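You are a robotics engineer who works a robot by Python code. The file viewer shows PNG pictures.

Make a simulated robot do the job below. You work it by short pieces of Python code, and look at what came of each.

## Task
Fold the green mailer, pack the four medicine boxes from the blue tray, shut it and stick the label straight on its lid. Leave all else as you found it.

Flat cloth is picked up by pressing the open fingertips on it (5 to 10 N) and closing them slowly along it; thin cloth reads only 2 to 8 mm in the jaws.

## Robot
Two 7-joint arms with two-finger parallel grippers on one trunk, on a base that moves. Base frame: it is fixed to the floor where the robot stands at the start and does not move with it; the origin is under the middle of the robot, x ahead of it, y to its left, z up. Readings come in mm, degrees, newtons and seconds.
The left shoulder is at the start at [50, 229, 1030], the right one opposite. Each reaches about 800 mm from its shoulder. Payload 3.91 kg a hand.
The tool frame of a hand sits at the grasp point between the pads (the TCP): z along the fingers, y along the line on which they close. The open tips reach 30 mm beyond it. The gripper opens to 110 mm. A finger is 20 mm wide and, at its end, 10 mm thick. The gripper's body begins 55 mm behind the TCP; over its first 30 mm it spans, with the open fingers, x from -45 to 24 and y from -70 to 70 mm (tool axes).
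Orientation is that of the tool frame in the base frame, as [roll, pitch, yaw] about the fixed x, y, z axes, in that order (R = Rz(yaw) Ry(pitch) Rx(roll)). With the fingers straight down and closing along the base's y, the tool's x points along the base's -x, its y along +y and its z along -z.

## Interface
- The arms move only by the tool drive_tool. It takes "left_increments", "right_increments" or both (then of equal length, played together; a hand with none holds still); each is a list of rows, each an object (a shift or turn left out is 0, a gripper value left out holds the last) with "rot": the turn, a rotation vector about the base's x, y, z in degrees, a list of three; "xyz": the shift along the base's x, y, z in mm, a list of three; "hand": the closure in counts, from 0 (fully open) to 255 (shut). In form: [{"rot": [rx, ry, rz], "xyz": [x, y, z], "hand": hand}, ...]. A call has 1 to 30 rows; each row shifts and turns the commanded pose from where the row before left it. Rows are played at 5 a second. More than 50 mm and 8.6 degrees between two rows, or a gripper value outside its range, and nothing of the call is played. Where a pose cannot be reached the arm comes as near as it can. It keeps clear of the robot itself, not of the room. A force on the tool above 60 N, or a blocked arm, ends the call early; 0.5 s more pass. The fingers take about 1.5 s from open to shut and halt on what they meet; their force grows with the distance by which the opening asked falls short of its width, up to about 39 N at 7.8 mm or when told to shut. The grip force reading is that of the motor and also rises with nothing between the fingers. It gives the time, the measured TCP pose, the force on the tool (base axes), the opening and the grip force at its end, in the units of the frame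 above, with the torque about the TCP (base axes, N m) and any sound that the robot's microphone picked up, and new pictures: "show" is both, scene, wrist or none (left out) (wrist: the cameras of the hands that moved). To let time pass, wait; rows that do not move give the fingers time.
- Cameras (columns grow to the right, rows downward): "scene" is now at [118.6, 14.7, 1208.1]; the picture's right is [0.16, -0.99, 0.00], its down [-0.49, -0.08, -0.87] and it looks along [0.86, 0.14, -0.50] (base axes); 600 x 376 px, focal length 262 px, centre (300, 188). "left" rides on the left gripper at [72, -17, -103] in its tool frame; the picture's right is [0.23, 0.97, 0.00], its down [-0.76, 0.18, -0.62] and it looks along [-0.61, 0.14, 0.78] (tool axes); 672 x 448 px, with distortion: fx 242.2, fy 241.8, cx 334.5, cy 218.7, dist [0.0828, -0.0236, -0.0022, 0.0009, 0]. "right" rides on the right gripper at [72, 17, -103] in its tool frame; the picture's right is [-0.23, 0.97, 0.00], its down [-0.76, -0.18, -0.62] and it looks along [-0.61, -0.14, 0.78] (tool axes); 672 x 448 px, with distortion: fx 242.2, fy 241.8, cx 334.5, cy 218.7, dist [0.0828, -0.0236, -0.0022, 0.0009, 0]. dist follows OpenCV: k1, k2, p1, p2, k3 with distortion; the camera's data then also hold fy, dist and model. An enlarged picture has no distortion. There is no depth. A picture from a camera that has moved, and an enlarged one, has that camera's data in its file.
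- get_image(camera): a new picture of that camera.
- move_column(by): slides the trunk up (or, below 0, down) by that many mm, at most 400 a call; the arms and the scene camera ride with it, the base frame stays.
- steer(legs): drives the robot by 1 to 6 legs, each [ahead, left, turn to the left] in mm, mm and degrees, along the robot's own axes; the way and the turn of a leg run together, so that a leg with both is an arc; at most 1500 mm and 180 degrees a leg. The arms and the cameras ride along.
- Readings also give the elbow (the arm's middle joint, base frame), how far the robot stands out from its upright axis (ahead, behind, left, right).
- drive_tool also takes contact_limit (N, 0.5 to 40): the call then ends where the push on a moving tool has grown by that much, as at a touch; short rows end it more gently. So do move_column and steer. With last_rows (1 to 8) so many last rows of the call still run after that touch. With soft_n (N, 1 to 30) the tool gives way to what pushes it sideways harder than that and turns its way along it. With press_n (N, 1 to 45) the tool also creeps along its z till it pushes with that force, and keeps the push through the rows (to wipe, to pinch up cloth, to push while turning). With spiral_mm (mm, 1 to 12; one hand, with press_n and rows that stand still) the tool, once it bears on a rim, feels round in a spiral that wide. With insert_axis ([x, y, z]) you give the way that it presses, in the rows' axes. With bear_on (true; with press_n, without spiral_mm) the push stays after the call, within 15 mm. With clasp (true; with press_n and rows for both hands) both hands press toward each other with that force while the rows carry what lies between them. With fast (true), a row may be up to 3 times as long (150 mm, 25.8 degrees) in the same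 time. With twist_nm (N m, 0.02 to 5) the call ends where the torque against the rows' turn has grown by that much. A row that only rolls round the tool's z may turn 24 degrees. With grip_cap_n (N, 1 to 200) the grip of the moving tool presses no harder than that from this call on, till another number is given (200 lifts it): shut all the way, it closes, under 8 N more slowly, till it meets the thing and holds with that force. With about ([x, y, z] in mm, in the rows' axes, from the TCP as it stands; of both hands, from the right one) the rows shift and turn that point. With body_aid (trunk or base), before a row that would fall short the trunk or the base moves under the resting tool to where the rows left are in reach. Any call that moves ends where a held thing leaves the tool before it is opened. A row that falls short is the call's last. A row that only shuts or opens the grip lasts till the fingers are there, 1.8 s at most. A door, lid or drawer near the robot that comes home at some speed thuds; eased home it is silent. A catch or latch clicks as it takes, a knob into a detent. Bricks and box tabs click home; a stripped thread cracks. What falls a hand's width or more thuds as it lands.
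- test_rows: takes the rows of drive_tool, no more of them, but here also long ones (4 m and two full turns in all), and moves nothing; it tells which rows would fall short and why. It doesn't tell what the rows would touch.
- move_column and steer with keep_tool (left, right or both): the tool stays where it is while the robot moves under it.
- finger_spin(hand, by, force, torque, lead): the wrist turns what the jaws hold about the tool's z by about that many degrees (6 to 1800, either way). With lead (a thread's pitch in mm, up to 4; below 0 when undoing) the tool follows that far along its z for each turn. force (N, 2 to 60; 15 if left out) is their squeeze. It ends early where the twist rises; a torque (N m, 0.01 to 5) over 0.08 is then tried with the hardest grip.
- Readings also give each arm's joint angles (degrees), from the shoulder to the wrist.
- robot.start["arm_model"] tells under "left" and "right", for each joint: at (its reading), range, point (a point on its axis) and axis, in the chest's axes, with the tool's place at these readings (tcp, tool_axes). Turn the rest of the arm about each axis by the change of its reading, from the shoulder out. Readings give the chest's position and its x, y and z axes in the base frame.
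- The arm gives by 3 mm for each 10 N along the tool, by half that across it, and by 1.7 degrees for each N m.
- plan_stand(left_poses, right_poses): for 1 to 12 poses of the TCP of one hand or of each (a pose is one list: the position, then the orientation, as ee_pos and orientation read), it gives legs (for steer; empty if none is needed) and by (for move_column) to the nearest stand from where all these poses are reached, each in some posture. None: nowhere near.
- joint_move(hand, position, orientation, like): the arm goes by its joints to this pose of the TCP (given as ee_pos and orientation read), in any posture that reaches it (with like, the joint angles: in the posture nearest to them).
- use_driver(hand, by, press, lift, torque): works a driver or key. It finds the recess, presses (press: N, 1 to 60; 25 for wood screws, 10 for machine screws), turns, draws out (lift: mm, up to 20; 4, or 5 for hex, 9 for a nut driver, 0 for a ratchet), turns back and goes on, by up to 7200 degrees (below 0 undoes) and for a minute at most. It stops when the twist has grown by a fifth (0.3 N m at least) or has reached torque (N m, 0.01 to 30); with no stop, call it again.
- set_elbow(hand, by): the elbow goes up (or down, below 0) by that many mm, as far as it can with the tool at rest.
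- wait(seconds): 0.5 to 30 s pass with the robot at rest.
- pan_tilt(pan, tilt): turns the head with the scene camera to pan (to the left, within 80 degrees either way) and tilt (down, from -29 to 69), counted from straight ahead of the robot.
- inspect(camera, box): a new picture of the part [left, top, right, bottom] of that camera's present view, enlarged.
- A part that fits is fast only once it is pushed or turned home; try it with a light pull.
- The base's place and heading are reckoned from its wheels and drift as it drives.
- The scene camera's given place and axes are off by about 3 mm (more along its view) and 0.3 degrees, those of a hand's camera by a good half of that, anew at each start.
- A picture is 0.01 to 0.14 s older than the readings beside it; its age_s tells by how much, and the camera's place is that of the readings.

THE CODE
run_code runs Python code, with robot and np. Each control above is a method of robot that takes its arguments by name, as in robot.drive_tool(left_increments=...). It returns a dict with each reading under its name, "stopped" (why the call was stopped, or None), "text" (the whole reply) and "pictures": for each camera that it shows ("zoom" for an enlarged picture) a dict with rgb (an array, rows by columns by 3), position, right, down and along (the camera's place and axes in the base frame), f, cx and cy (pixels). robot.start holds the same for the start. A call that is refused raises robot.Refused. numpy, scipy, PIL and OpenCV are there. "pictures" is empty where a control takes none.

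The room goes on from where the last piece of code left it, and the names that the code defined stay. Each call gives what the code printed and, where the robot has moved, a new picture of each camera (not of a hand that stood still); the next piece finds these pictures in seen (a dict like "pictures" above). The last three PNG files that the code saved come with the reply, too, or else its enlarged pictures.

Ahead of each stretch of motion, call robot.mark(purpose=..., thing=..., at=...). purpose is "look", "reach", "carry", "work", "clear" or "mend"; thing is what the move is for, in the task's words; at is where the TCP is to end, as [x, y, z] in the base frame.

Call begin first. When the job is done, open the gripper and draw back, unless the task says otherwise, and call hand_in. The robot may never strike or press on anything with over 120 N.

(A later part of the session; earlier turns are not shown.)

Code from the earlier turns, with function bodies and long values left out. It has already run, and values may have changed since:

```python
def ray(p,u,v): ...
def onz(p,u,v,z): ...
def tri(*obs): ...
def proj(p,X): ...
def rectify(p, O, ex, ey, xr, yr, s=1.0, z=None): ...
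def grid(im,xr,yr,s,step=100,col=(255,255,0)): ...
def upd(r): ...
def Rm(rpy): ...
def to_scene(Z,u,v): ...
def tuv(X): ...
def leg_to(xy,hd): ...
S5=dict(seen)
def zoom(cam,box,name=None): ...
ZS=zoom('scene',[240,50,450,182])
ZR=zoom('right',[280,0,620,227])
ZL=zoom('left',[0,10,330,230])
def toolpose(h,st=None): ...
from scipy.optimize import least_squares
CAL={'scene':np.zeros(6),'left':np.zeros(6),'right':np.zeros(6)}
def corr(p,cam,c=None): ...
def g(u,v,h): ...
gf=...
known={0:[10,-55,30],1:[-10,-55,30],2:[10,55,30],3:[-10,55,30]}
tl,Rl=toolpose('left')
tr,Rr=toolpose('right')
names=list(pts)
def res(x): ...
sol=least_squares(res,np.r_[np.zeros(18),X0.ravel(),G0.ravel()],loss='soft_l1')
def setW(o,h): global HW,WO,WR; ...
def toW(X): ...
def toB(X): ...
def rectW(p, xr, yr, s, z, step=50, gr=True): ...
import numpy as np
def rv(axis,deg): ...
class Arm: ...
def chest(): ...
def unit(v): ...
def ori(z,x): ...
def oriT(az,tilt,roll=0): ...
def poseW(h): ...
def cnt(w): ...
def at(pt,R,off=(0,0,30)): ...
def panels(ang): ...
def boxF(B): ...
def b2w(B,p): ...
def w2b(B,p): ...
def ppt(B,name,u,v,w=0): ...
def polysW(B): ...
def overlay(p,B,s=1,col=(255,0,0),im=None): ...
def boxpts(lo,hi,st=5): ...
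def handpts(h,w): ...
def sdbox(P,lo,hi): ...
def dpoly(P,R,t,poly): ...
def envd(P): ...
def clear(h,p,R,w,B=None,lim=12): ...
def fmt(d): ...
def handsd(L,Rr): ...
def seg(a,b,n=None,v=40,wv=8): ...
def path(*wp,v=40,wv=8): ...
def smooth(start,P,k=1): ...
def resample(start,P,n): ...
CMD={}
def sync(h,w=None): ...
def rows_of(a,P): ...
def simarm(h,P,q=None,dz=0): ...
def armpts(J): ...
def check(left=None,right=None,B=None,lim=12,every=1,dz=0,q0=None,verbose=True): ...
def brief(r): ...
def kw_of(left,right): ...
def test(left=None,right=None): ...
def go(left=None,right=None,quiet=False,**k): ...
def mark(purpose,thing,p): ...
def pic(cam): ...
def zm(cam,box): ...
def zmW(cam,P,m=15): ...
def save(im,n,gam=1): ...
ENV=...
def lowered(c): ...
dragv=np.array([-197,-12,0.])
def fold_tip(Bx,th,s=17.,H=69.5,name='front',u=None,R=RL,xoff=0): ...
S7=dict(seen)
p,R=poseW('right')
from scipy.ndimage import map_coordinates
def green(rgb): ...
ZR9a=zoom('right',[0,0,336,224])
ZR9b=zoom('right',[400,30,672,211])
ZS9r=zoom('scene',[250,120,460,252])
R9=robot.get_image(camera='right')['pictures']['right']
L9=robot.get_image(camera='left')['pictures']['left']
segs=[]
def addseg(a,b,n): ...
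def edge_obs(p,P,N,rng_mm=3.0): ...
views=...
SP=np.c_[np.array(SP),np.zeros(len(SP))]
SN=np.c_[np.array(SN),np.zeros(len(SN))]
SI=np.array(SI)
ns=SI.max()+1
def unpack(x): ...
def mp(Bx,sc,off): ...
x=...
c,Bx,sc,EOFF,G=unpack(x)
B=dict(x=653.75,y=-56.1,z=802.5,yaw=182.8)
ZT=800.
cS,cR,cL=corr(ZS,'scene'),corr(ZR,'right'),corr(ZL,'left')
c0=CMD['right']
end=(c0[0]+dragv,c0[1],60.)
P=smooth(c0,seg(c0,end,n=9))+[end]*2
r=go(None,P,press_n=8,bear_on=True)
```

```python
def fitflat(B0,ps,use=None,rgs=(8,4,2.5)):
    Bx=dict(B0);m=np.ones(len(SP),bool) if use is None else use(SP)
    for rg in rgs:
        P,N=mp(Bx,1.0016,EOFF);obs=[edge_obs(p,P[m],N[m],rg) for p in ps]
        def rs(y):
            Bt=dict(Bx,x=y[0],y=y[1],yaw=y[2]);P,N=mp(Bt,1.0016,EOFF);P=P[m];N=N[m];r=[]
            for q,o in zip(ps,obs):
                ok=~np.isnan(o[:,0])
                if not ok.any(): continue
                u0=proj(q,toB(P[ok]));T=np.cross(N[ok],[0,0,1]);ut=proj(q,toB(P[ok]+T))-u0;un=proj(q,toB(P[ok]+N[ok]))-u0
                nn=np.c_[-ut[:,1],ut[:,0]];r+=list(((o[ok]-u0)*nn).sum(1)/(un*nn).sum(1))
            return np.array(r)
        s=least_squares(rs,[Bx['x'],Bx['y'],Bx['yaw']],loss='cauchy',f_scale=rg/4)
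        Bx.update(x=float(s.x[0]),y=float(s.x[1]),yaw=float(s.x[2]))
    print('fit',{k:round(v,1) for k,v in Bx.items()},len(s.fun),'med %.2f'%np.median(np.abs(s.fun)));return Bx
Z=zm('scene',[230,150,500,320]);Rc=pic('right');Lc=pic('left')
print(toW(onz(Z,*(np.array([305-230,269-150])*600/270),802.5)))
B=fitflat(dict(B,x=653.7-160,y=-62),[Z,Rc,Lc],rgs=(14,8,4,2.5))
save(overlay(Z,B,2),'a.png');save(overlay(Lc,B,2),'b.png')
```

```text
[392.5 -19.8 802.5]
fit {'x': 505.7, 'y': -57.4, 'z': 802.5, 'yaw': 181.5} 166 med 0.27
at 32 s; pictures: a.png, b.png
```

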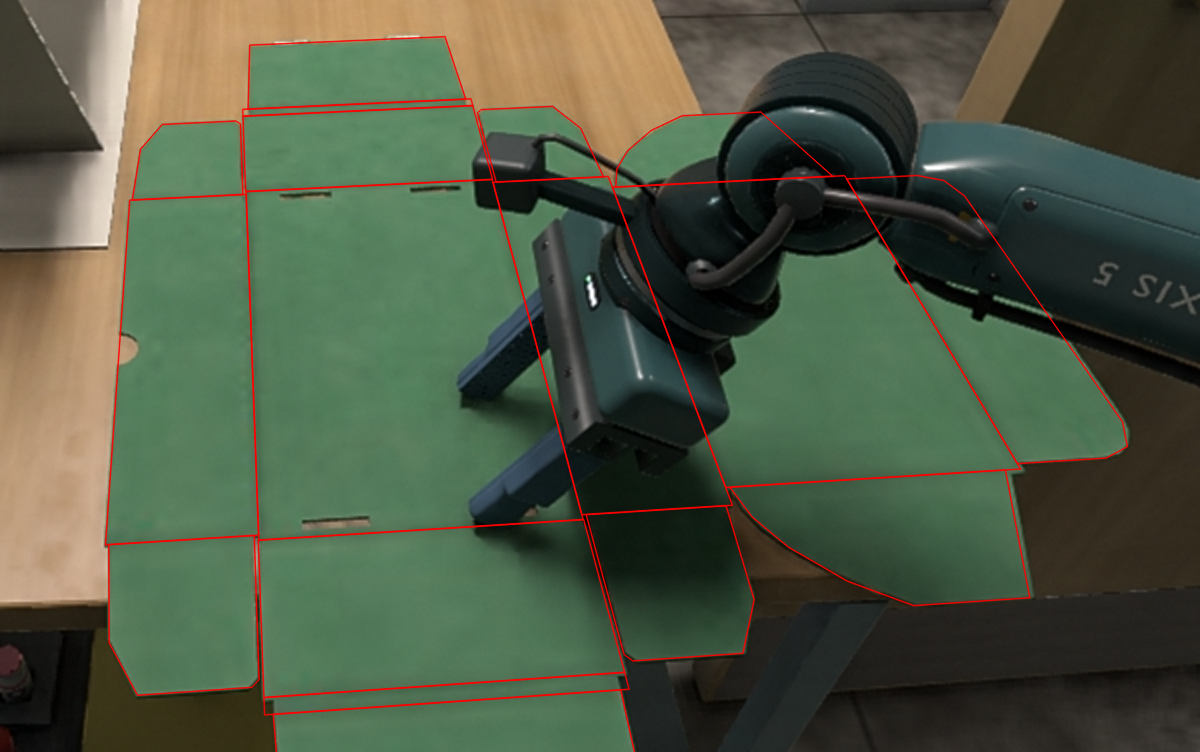

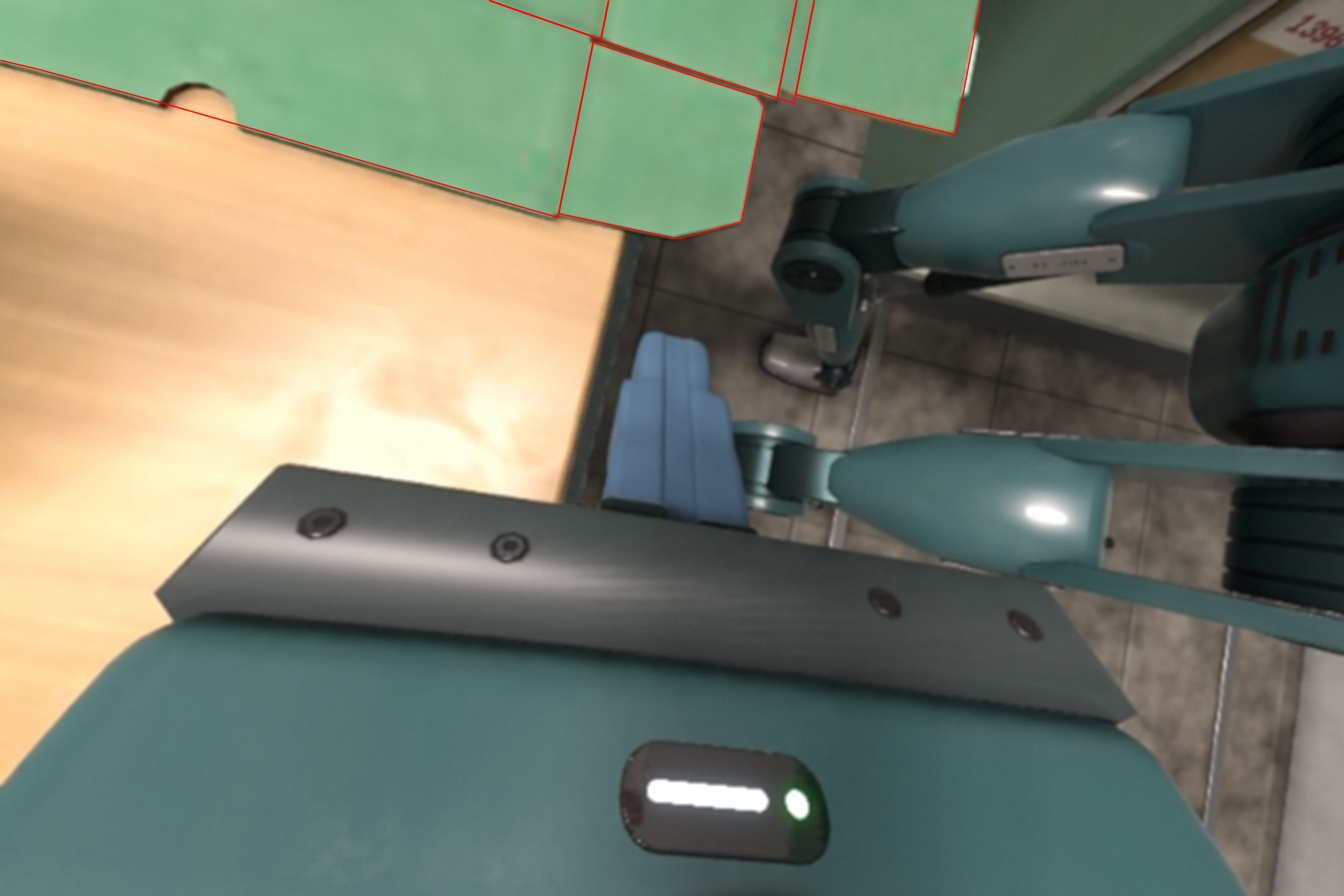

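```python
c0=sync('right');end=(c0[0]+[-50,-3,0],c0[1],60.)
P=seg(c0,end,n=7)+[end]*1
mark("carry","green mailer",end)
r=go(None,P,press_n=9,bear_on=True)
Z=zm('scene',[230,170,500,340]);Rc=pic('right');Lc=pic('left')
B=fitflat(dict(B,x=B['x']-47),[Z,Rc,Lc],rgs=(14,8,4,2.5))
save(overlay(Z,B,2),'a.png');save(overlay(Lc,B,2),'b.png')
```

```text
t 34.2 
  left [337.8 154.5 858.6] err [-1.4 -3.3  0.6] 0.3deg F [-0.4  0.9  1.5] w 0.0 g 30.2 q [ 66  76 -89 128 -80  42 -46] el [ 162  519 1081]
  right [ 377.2 -108.5  834.6] err [0. 0. 0.] 0.0deg F [ 4.7 -0.3 10.2] w 59.8 g 0.0 q [  59   49  -77  117 -101   63  -26] el [ 221 -460 1012]
  > stops so far: 1
fit {'x': 455.8, 'y': -60.9, 'z': 802.5, 'yaw': 181.0} 156 med 0.23
at 34 s; pictures: scene, right, a.png, b.png
```

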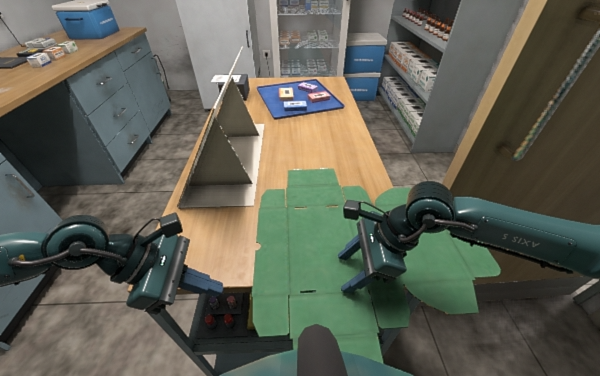

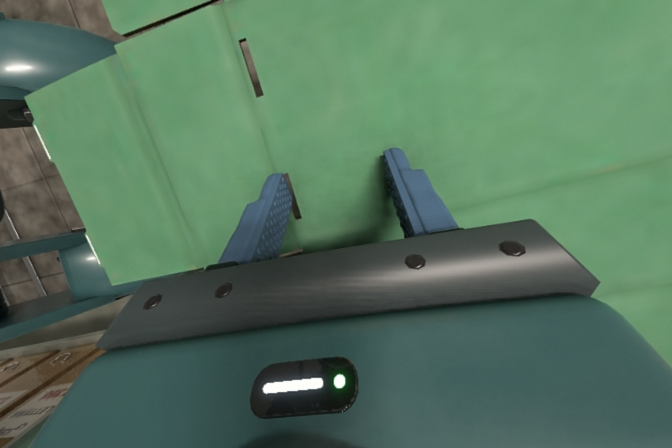

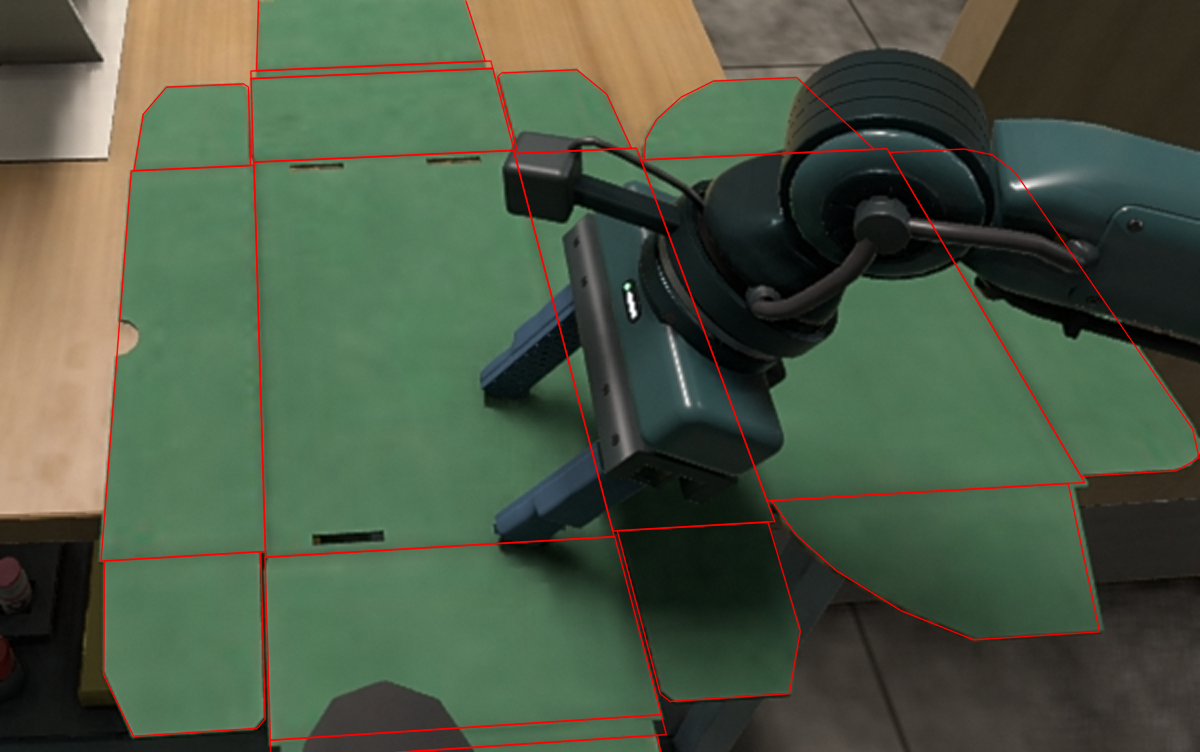

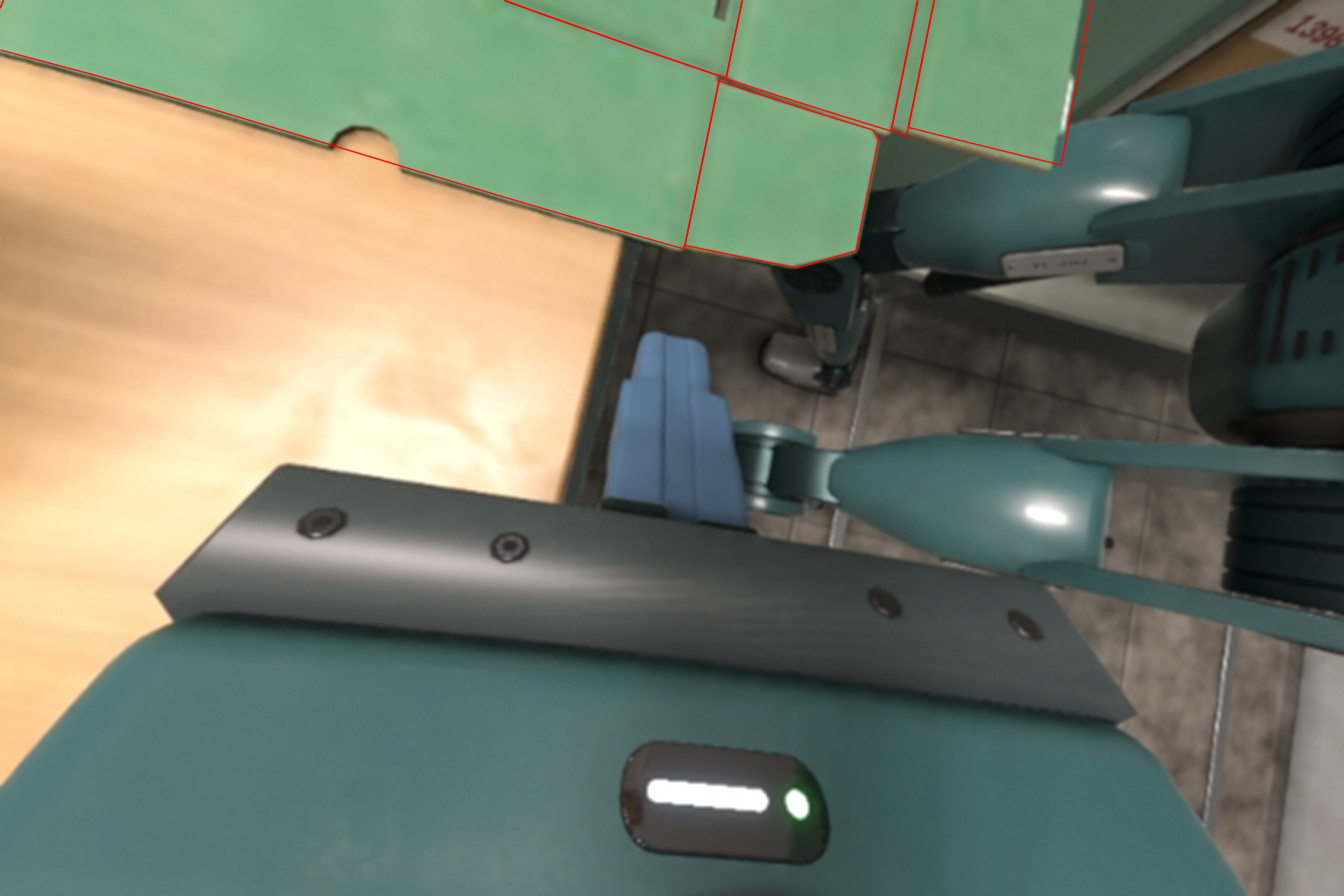

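```python
mark("work","hold the mailer's base",CMD['right'])
r=go(None,[sync('right')]*3,press_n=16,bear_on=True)
RL=oriT(-89,42)
p0,_=fold_tip(B,0,s=16,u=-112,R=RL);p0=p0+[0,0,-3.5]
l0=sync('left')
PL=seg(l0,(p0+[0,24,2],RL,0.),n=4)+seg((p0+[0,24,2],RL,0.),(p0,RL,0.),n=2)
PL=PL
check(PL,None,B)
mark("reach","mailer front wall",p0)
r=go(PL,None)
save(overlay(pic('left'),B,2),'b.png')
```

```text
t 35.0 
  left [337.7 154.4 858.7] err [-1.4 -3.4  0.7] 0.3deg F [ 0.  -0.8  0.4] w 0.0 g 29.6 q [ 66  76 -89 128 -80  42 -46] el [ 162  519 1081]
  right [ 377.1 -108.3  834.5] err [0. 0. 0.] 0.0deg F [ 3.7 -3.3 16.5] w 59.8 g 0.1 q [  59   49  -77  117 -101   63  -26] el [ 219 -456 1013]
  > left_mean force: [-0.28, -0.13, -0.22]
  > right_mean force: [4.92, 2.11, 14.05]
  > stops so far: 1
l 0 [339 146 845] q [ 64  73 -91 127 -83  40 -44] el [ 173  513 1071]  
l 1 [339 138 831] q [ 63  71 -92 126 -85  39 -44] el [ 182  508 1063]  
l 2 [340 130 817] q [ 62  68 -93 124 -87  37 -43] el [ 191  502 1055]  f-:table=11
l 3 [341 122 803] q [ 61  66 -94 122 -89  36 -43] el [ 200  495 1047]  f-:table=7
l 4 [341 110 802] q [ 61  64 -94 122 -92  36 -39] el [ 209  490 1042]  f-:table=7 f+:front=10 f-:front=10 f+:frontR=11 f-:frontR=11
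l 5 [341  98 801] q [ 61  61 -94 122 -94  36 -36] el [ 217  483 1037]  f+:front=2 f-:front=2 f+:frontR=3 f-:frontR=3 f-:table=7 body:table=11
t 36.6 
  left [341.3  99.6 802.1] err [0.2 1.4 1.4] 0.2deg F [-0.1 -0.8 -0.1] w 0.0 g 29.9 q [ 60  62 -93 122 -94  36 -36] el [ 213  484 1036]
  right [ 377.  -108.3  834.5] err [-0.1  0.1  0. ] 0.1deg F [ 3.2 -4.4 15.4] w 59.8 g 0.1 q [  60   49  -77  117 -101   63  -26] el [ 219 -456 1013]
  > stops so far: 1
at 37 s; pictures: scene, left, b.png
```

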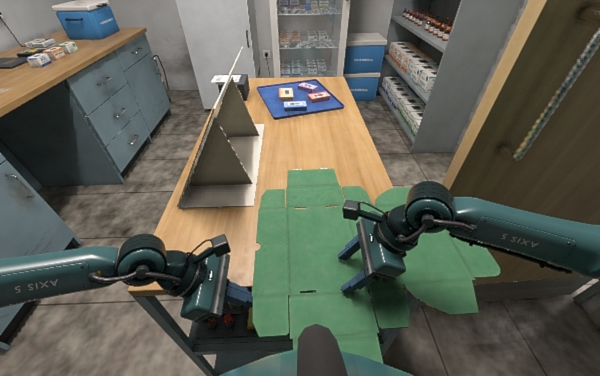

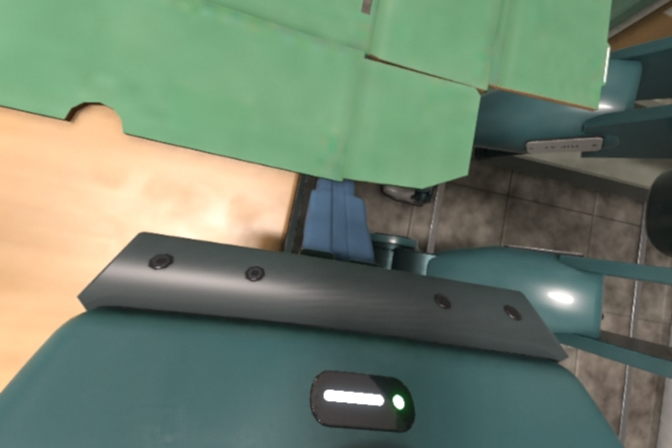

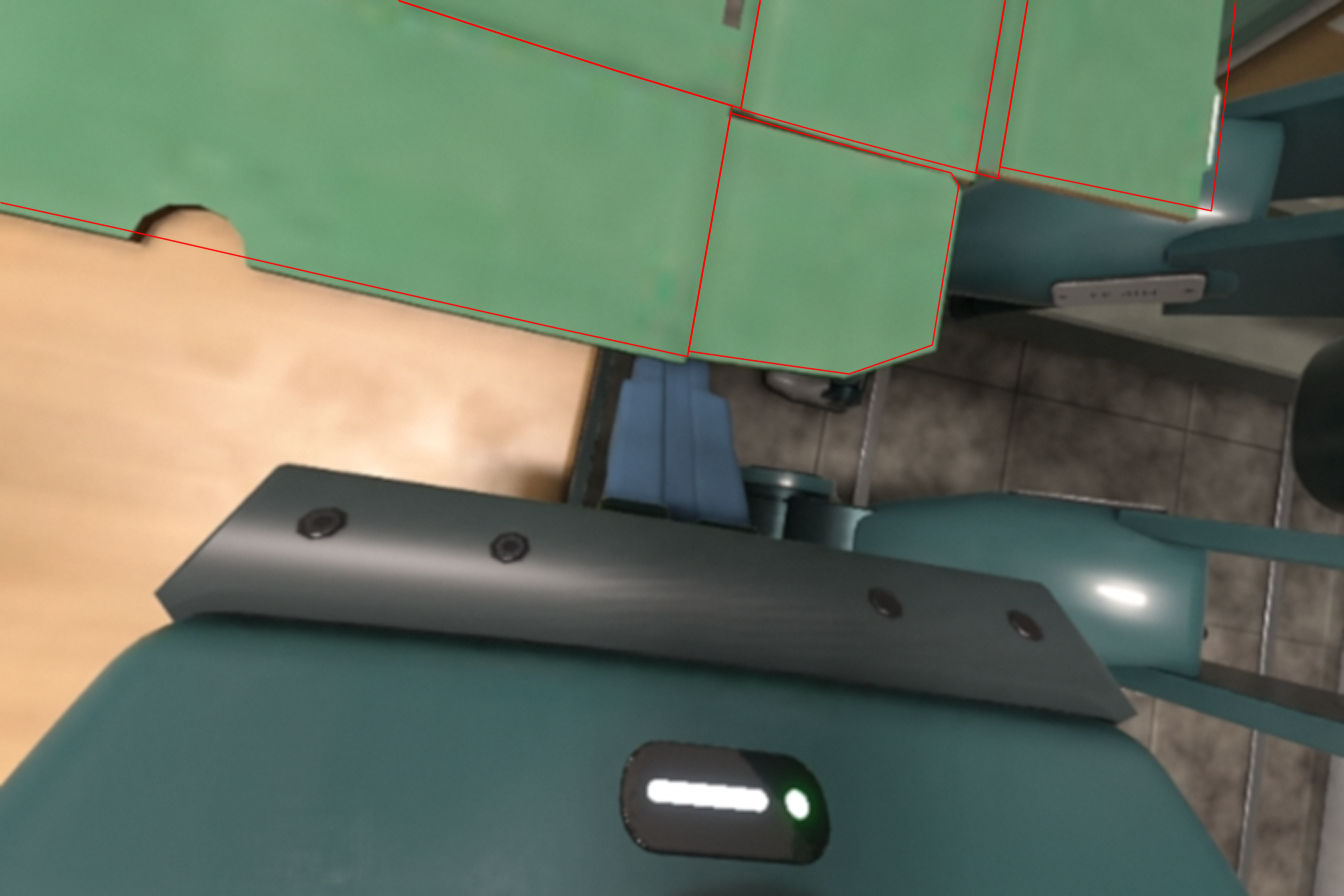

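```python
def arc(Bx,ths,R,w=0.,**k): return [(fold_tip(Bx,th,R=R,**k)[0],R,w) for th in ths]
PL=arc(B,[4,12,22,32,42,52,62,70,70,70],RL,s=16,u=-112)
mark("work","fold the front wall",PL[-1])
r=go(PL,None)
Bt=dict(B,front=70)
save(overlay(pic('left'),Bt,2),'b.png');save(overlay(zm('scene',[200,170,440,320]),Bt,2),'a.png')
```

```text
t 38.8 
  left [341.7  63.8 867.8] err [-0.   4.1  0.1] 0.7deg F [-1.2  4.7 -3.7] w 0.0 g 30.5 q [ 69  58 -90 128 -96  43 -21] el [ 241  469 1052]
  right [ 377.2 -109.   837.8] err [ 0.1 -0.7  3.3] 0.7deg F [ 3.5 -0.5 17.6] w 59.8 g 0.0 q [  60   49  -77  117 -100   64  -27] el [ 222 -461 1011]
  > left_mean force: [-3.92, 2.96, -3.4]
  > right_mean force: [4.56, 0.62, 20.47]
  > stops so far: 1
at 39 s; pictures: scene, right, left, b.png, a.png
```

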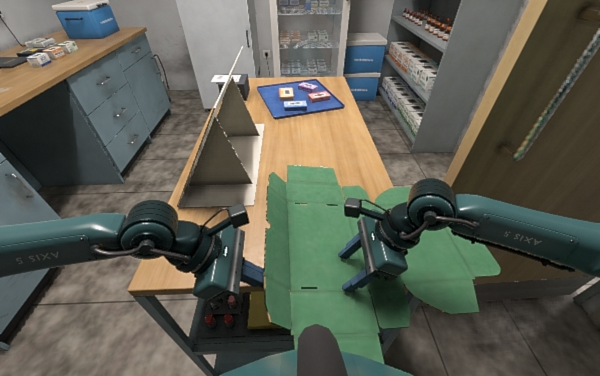

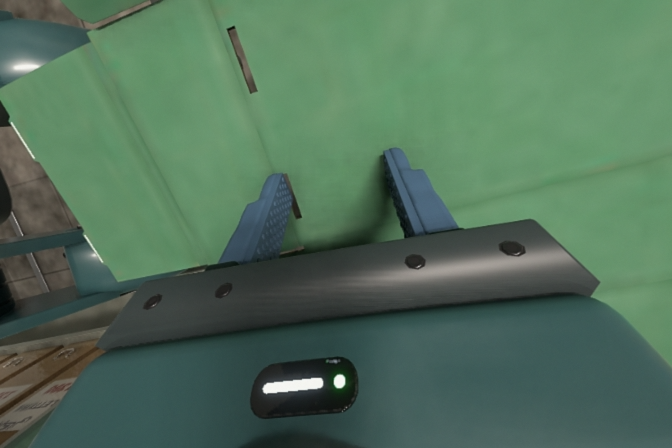

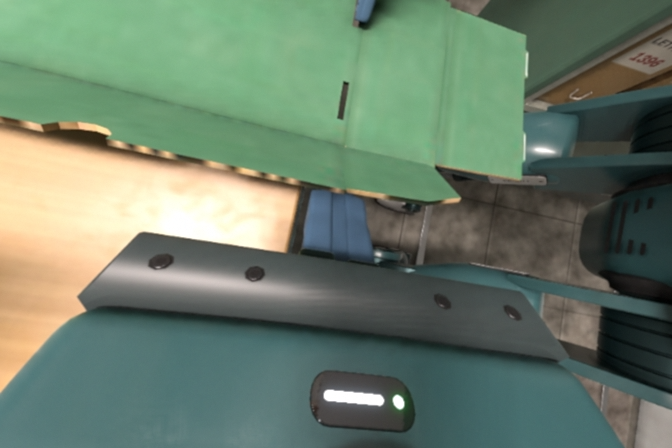

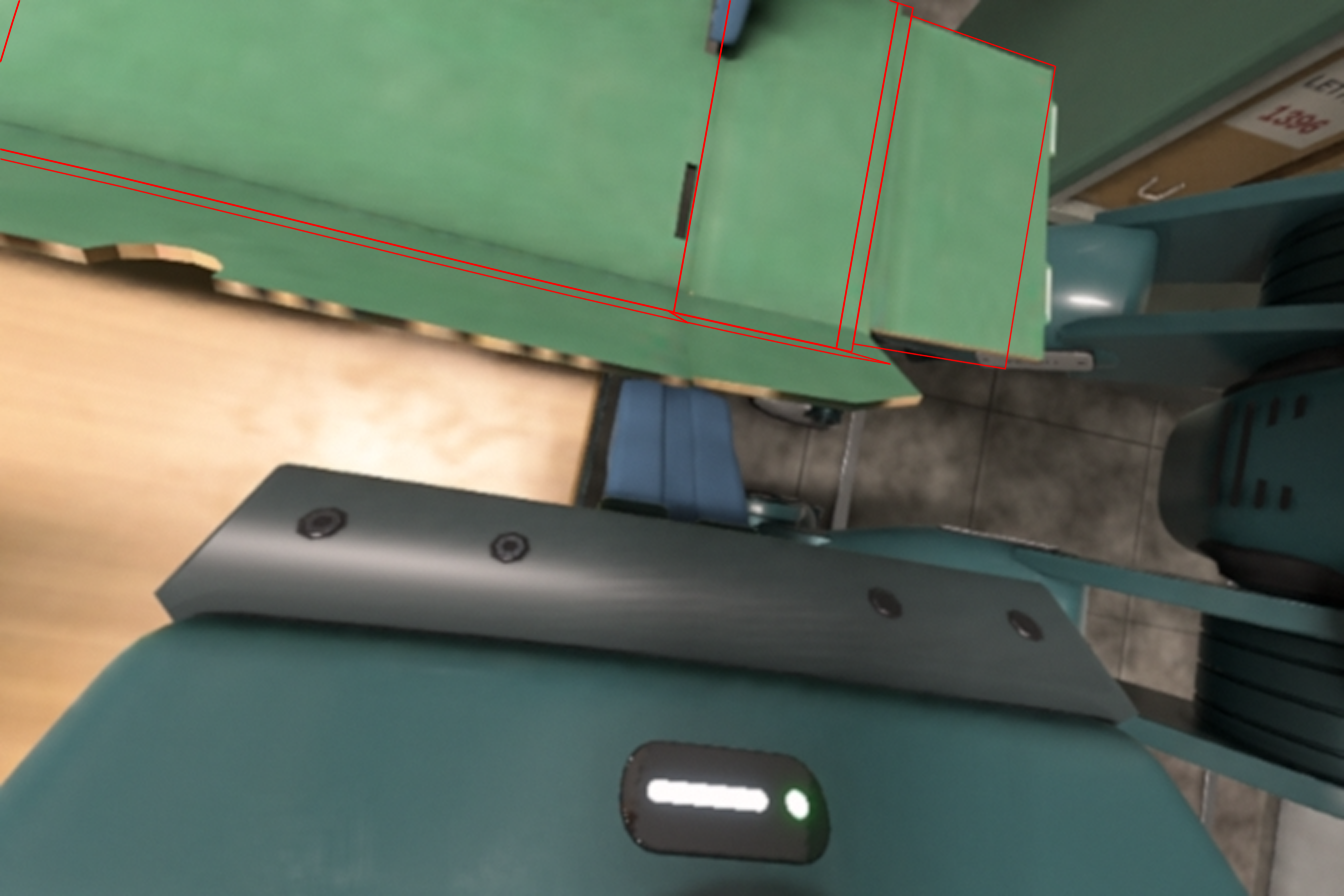

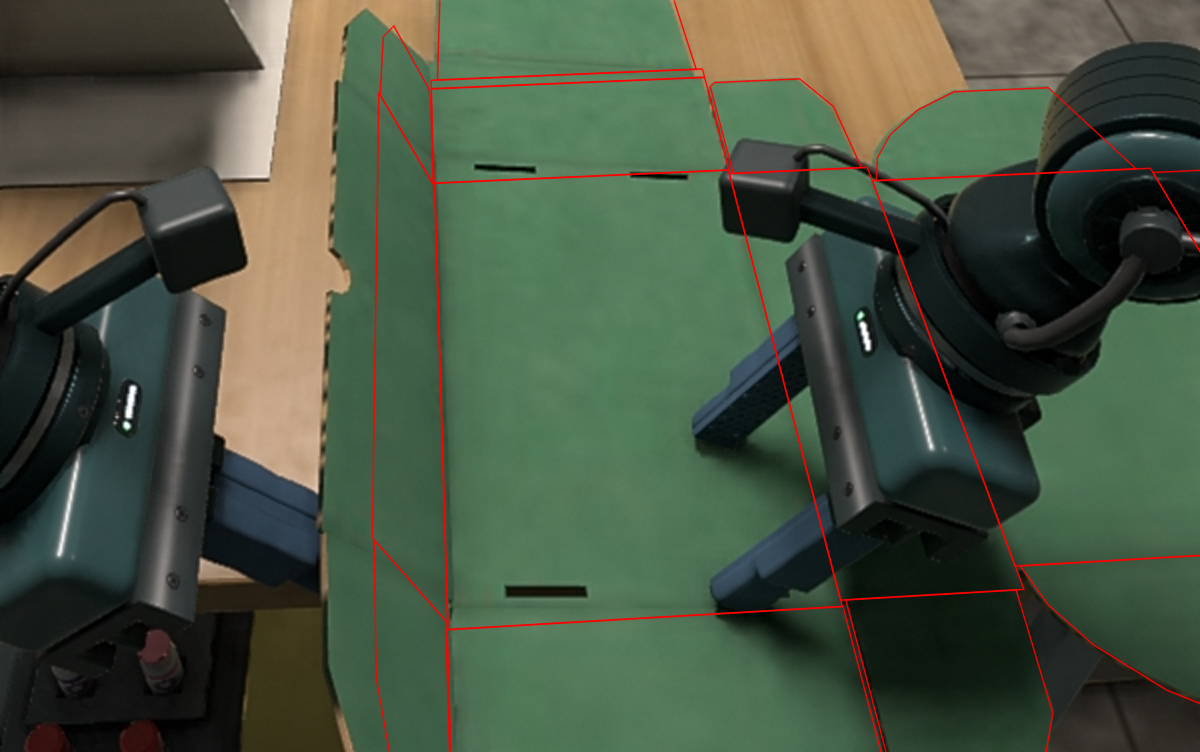

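```python
PL=arc(B,[80,90,100,110,120,120,120],RL,s=21,u=-112)
mark("work","fold the front wall",PL[-1])
r=go(PL,None)
def look(Bt,box=[200,170,440,320],cams=('left',)):
    global LP
    LP={'scene':zm('scene',box)};save(overlay(LP['scene'],Bt,2),'a.png')
    for c,n in zip(cams,'bc'): LP[c]=pic(c);save(overlay(LP[c],Bt,2),n+'.png')
look(dict(B,front=115))
```

```text
t 40.6 
  left [342.6  22.8 861.6] err [0.2 5.8 0.5] 0.5deg F [-1.6 10.  -1.7] w 0.0 g 30.3 q [  68   49  -90  126 -103   44  -13] el [ 272  440 1035]
  right [ 375.1 -115.2  844.9] err [-1.9 -6.8 10.4] 1.1deg F [ 3.2 -4.2 16.4] w 59.8 g 0.1 q [ 61  50 -76 117 -98  65 -27] el [ 216 -463 1015]
  > left_mean force: [-9.88, 7.1, -1.86]
  > right_mean force: [6.94, -1.98, 19.5]
  > stops so far: 1
at 41 s; pictures: scene, right, left, a.png, b.png
```

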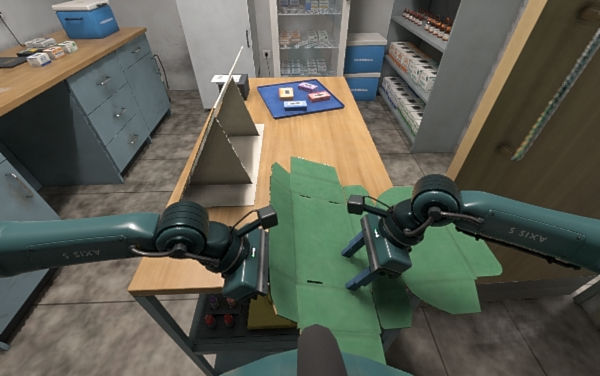

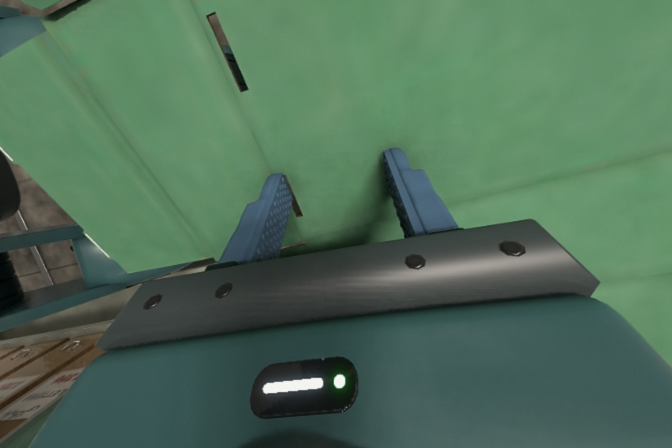

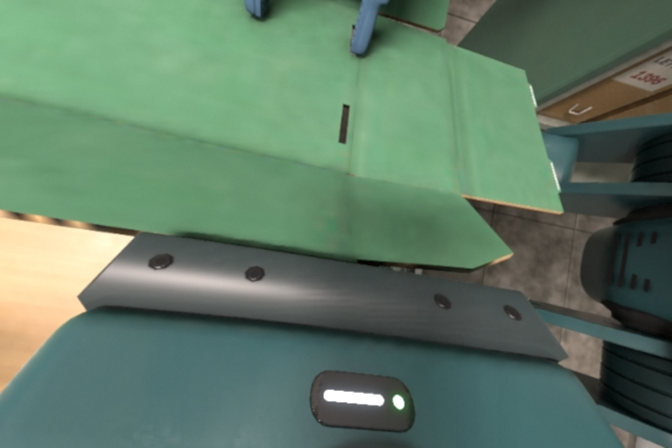

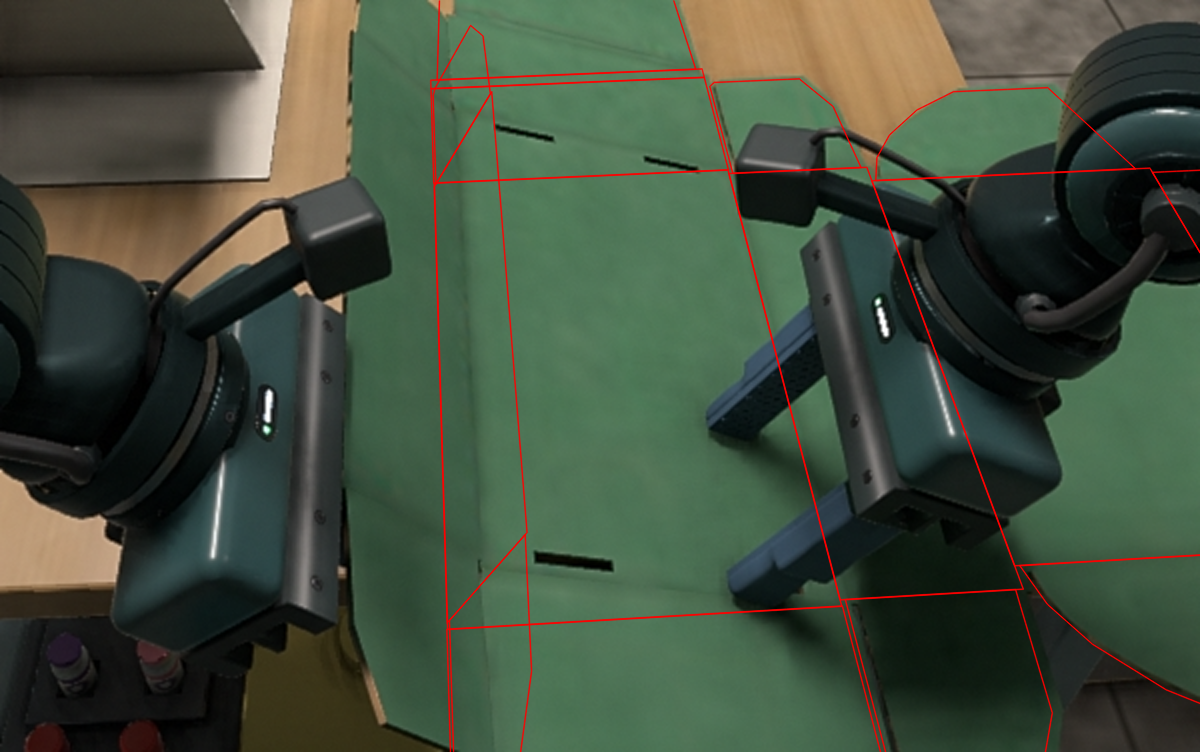

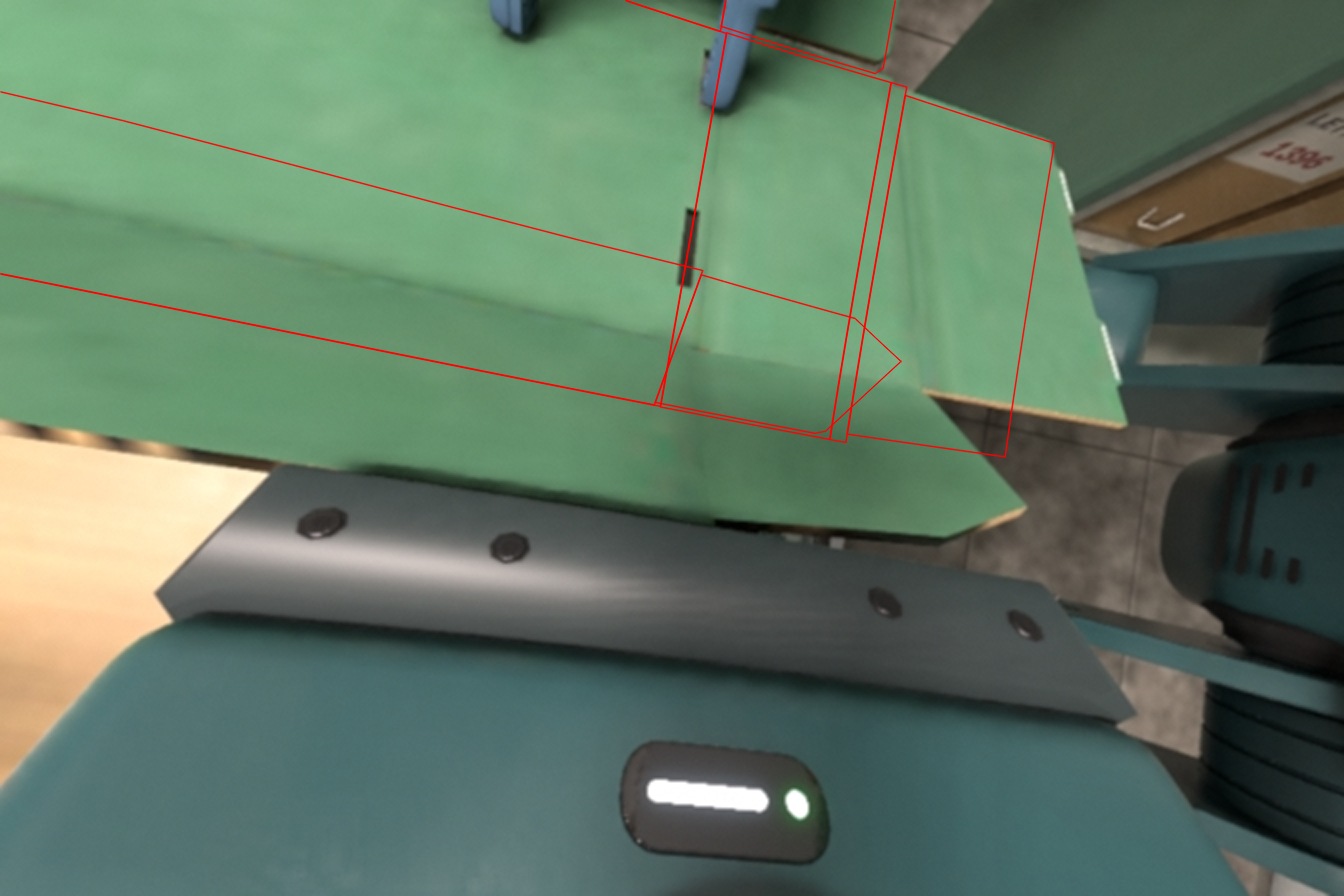

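```python
l0=CMD['left'];e=(fold_tip(B,15,R=RL,s=16,u=-112)[0]+[0,3,0],RL,0.)
PL=seg(l0,e,n=8)
mark("mend","mailer front wall",e)
r=go(PL,None)
look(dict(B,front=30))
```

```text
t 42.6 
  left [340.3 100.4 825.2] err [-0.8  1.   2.9] 0.1deg F [ 0.5 -0.2  0.8] w 0.0 g 30.3 q [ 64  63 -93 125 -92  38 -35] el [ 213  488 1046]
  right [ 375.1 -111.6  834. ] err [-2.  -3.2 -0.5] 0.5deg F [-0.6 -5.8 14.8] w 59.7 g 0.1 q [  60   49  -77  117 -100   64  -26] el [ 217 -459 1013]
  > stops so far: 1
at 43 s; pictures: scene, right, left, a.png, b.png
```

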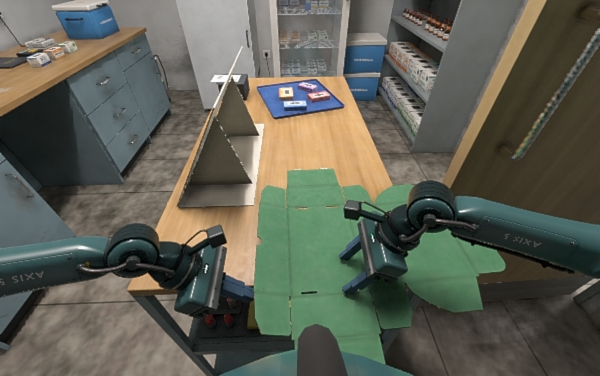

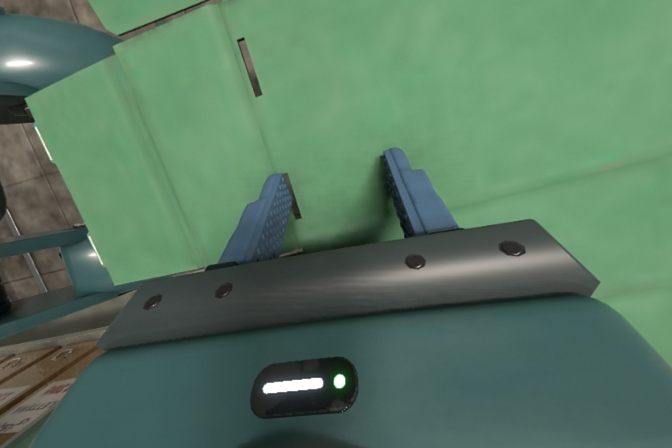

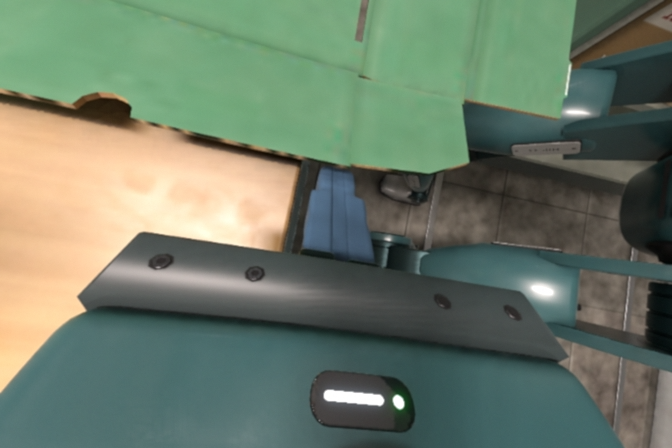

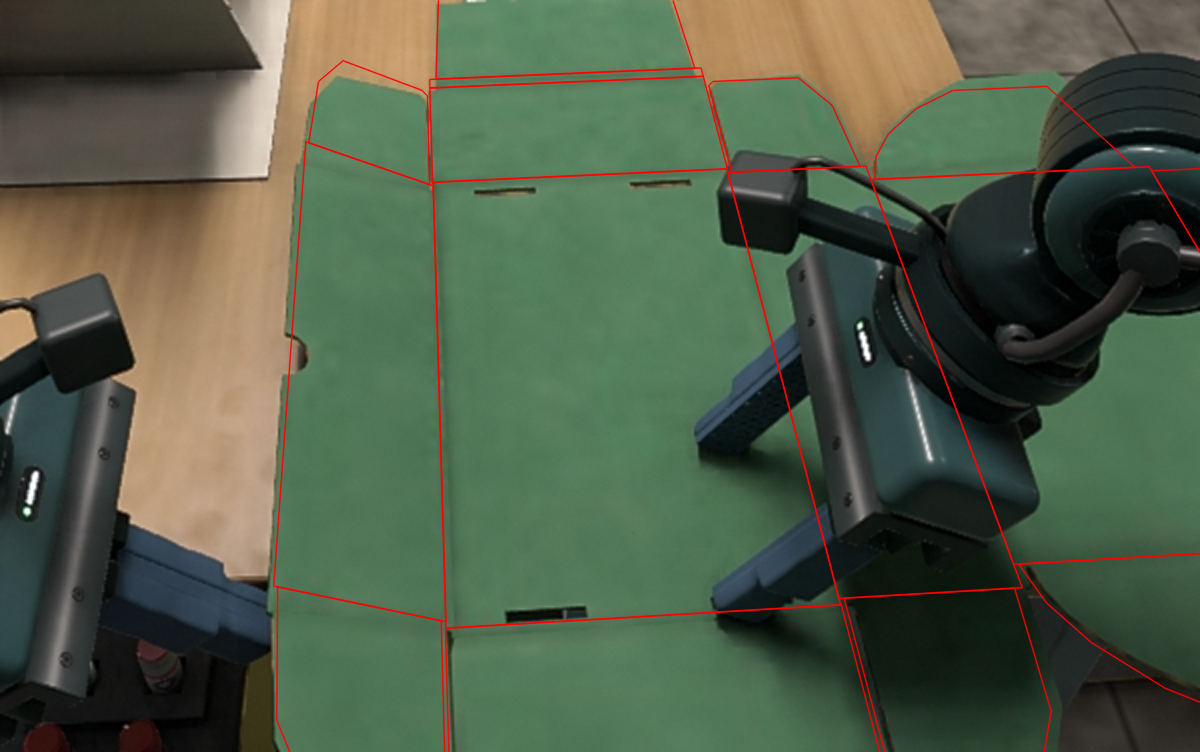

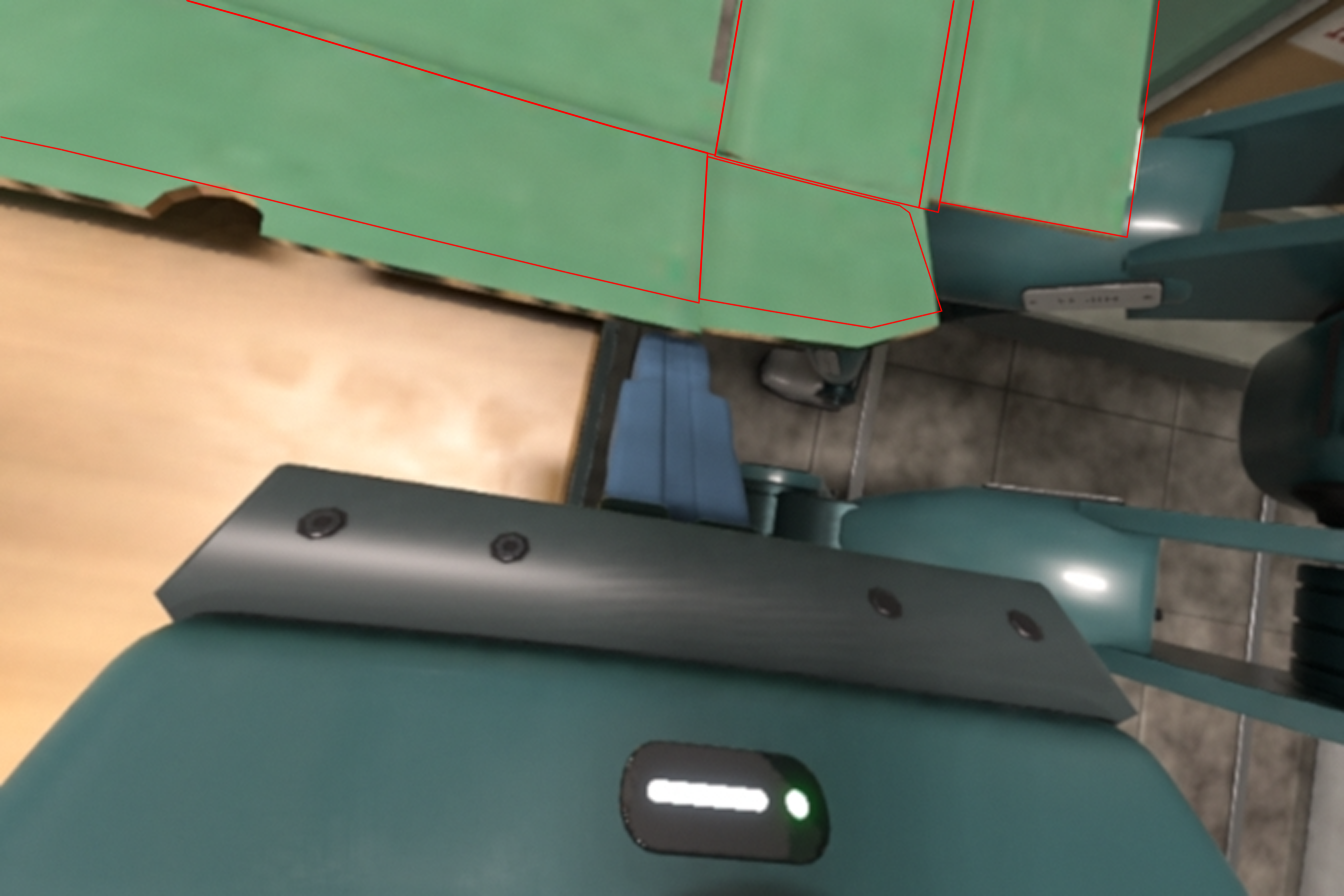

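```python
def angfit(Bx,key,panel,uv_,p,px,w=0):
    """angle of hinge key so that panel point (u,v) lands on pixel px"""
    f=lambda a:proj(p,toB(ppt(dict(Bx,**{key:a[0]}),panel,*uv_,w)))[0]-np.array(px)
    best=min((least_squares(f,[a0]) for a0 in (Bx.get(key,0)-20,Bx.get(key,0),Bx.get(key,0)+20)),key=lambda s:s.cost)
    return round(float(best.x[0]),1),round(float(np.sqrt(2*best.cost)),1)
flatuse=lambda P:np.abs(P[:,1])<75
B=fitflat(B,[LP['scene'],pic('right'),LP['left']],use=lambda P:(np.abs(P[:,1])<75)&(P[:,0]<120),rgs=(4,2.5))
print(angfit(dict(B,front=20),'front','front',(-113,69.5),LP['left'],(350,166)))
c0=sync('right');Rp=oriT(91,32)
pr_=(at(b2w(B,[10,2,0]),Rp,(-10,0,30)),Rp,60.)
PR=[(c0[0]+[4,3,9],c0[1],60.)]+seg((c0[0]+[4,3,9],c0[1],60.),(pr_[0]+[0,0,9],Rp,60.),n=3)+[(pr_[0]+[0,0,1],Rp,60.)]
old=CMD['right'];CMD['right']=pr_
F=[fold_tip(B,th,u=-112,R=RL) for th in (90,120,135,150)]
check([(p,RL,0.) for p,_ in F],None,[b for _,b in F]);check(None,[pr_],dict(B,front=150));CMD['right']=old
mark("mend","hold the mailer's base",pr_)
r=go(None,PR)
r=go(None,[sync('right')]*5,press_n=22,bear_on=True)
look(dict(B,front=18))
```

```text
fit {'x': 453.0, 'y': -61.9, 'z': 802.5, 'yaw': 181.4} 74 med 0.29
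(19.4, 0.9)
l 0 [339  40 871] q [  70   53  -90  128 -100   43  -15] el [ 259  455 1047]  f-:front=-0 f+:front=0 f+:frontR=0 f-:frontR=0
l 1 [339  13 865] q [  69   48  -91  126 -105   44  -10] el [ 278  433 1038]  f-:front=-0 f+:front=-0 f+:frontR=0 f-:frontR=0
l 2 [340   2 857] q [  68   45  -91  125 -107   43   -8] el [ 285  423 1031]  f-:front=-0 f+:front=0 f+:frontR=0 f-:frontR=0
l 3 [340  -7 846] q [  67   43  -92  123 -109   43   -7] el [ 289  415 1024]  f+:frontR=-1 f+:front=-1 f-:front=-1 f-:frontR=0
r 0 [443 -72 833] q [ 62  37 -76  99 -93  64 -39] el [ 263 -411 1000]  f+:base=0 f-:base=0 f+:table=2 f-:table=2
t 44.1 
  left [340.7 100.4 824.8] err [-0.3  1.   2.5] 0.1deg F [ 1.  -0.2  0.7] w 0.0 g 30.4 q [ 64  63 -93 125 -92  38 -35] el [ 213  488 1046]
  right [441.6 -67.5 833.5] err [-1.6  4.1 -0.7] 0.6deg F [-3.9 -2.3  9.7] w 59.3 g 0.1 q [ 62  36 -75  98 -92  65 -40] el [ 265 -410  999]
  > stops so far: 1
t 45.4 
  left [340.  100.  825.2] err [-1.1  0.6  2.9] 0.2deg F [-0.6 -0.3  0.1] w 0.0 g 30.6 q [ 64  63 -93 125 -92  38 -35] el [ 213  488 1046]
  right [442.6 -67.5 833.1] err [0. 0. 0.] 0.0deg F [-5.9 -7.  22.9] w 59.6 g 0.1 q [ 62  36 -75  98 -93  65 -40] el [ 265 -407  998]
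  > left_mean force: [-0.06, -0.24, -0.13]
  > right_mean force: [1.15, -7.98, 19.71]
  > stops so far: 1
at 45 s; pictures: scene, right, a.png, b.png
```

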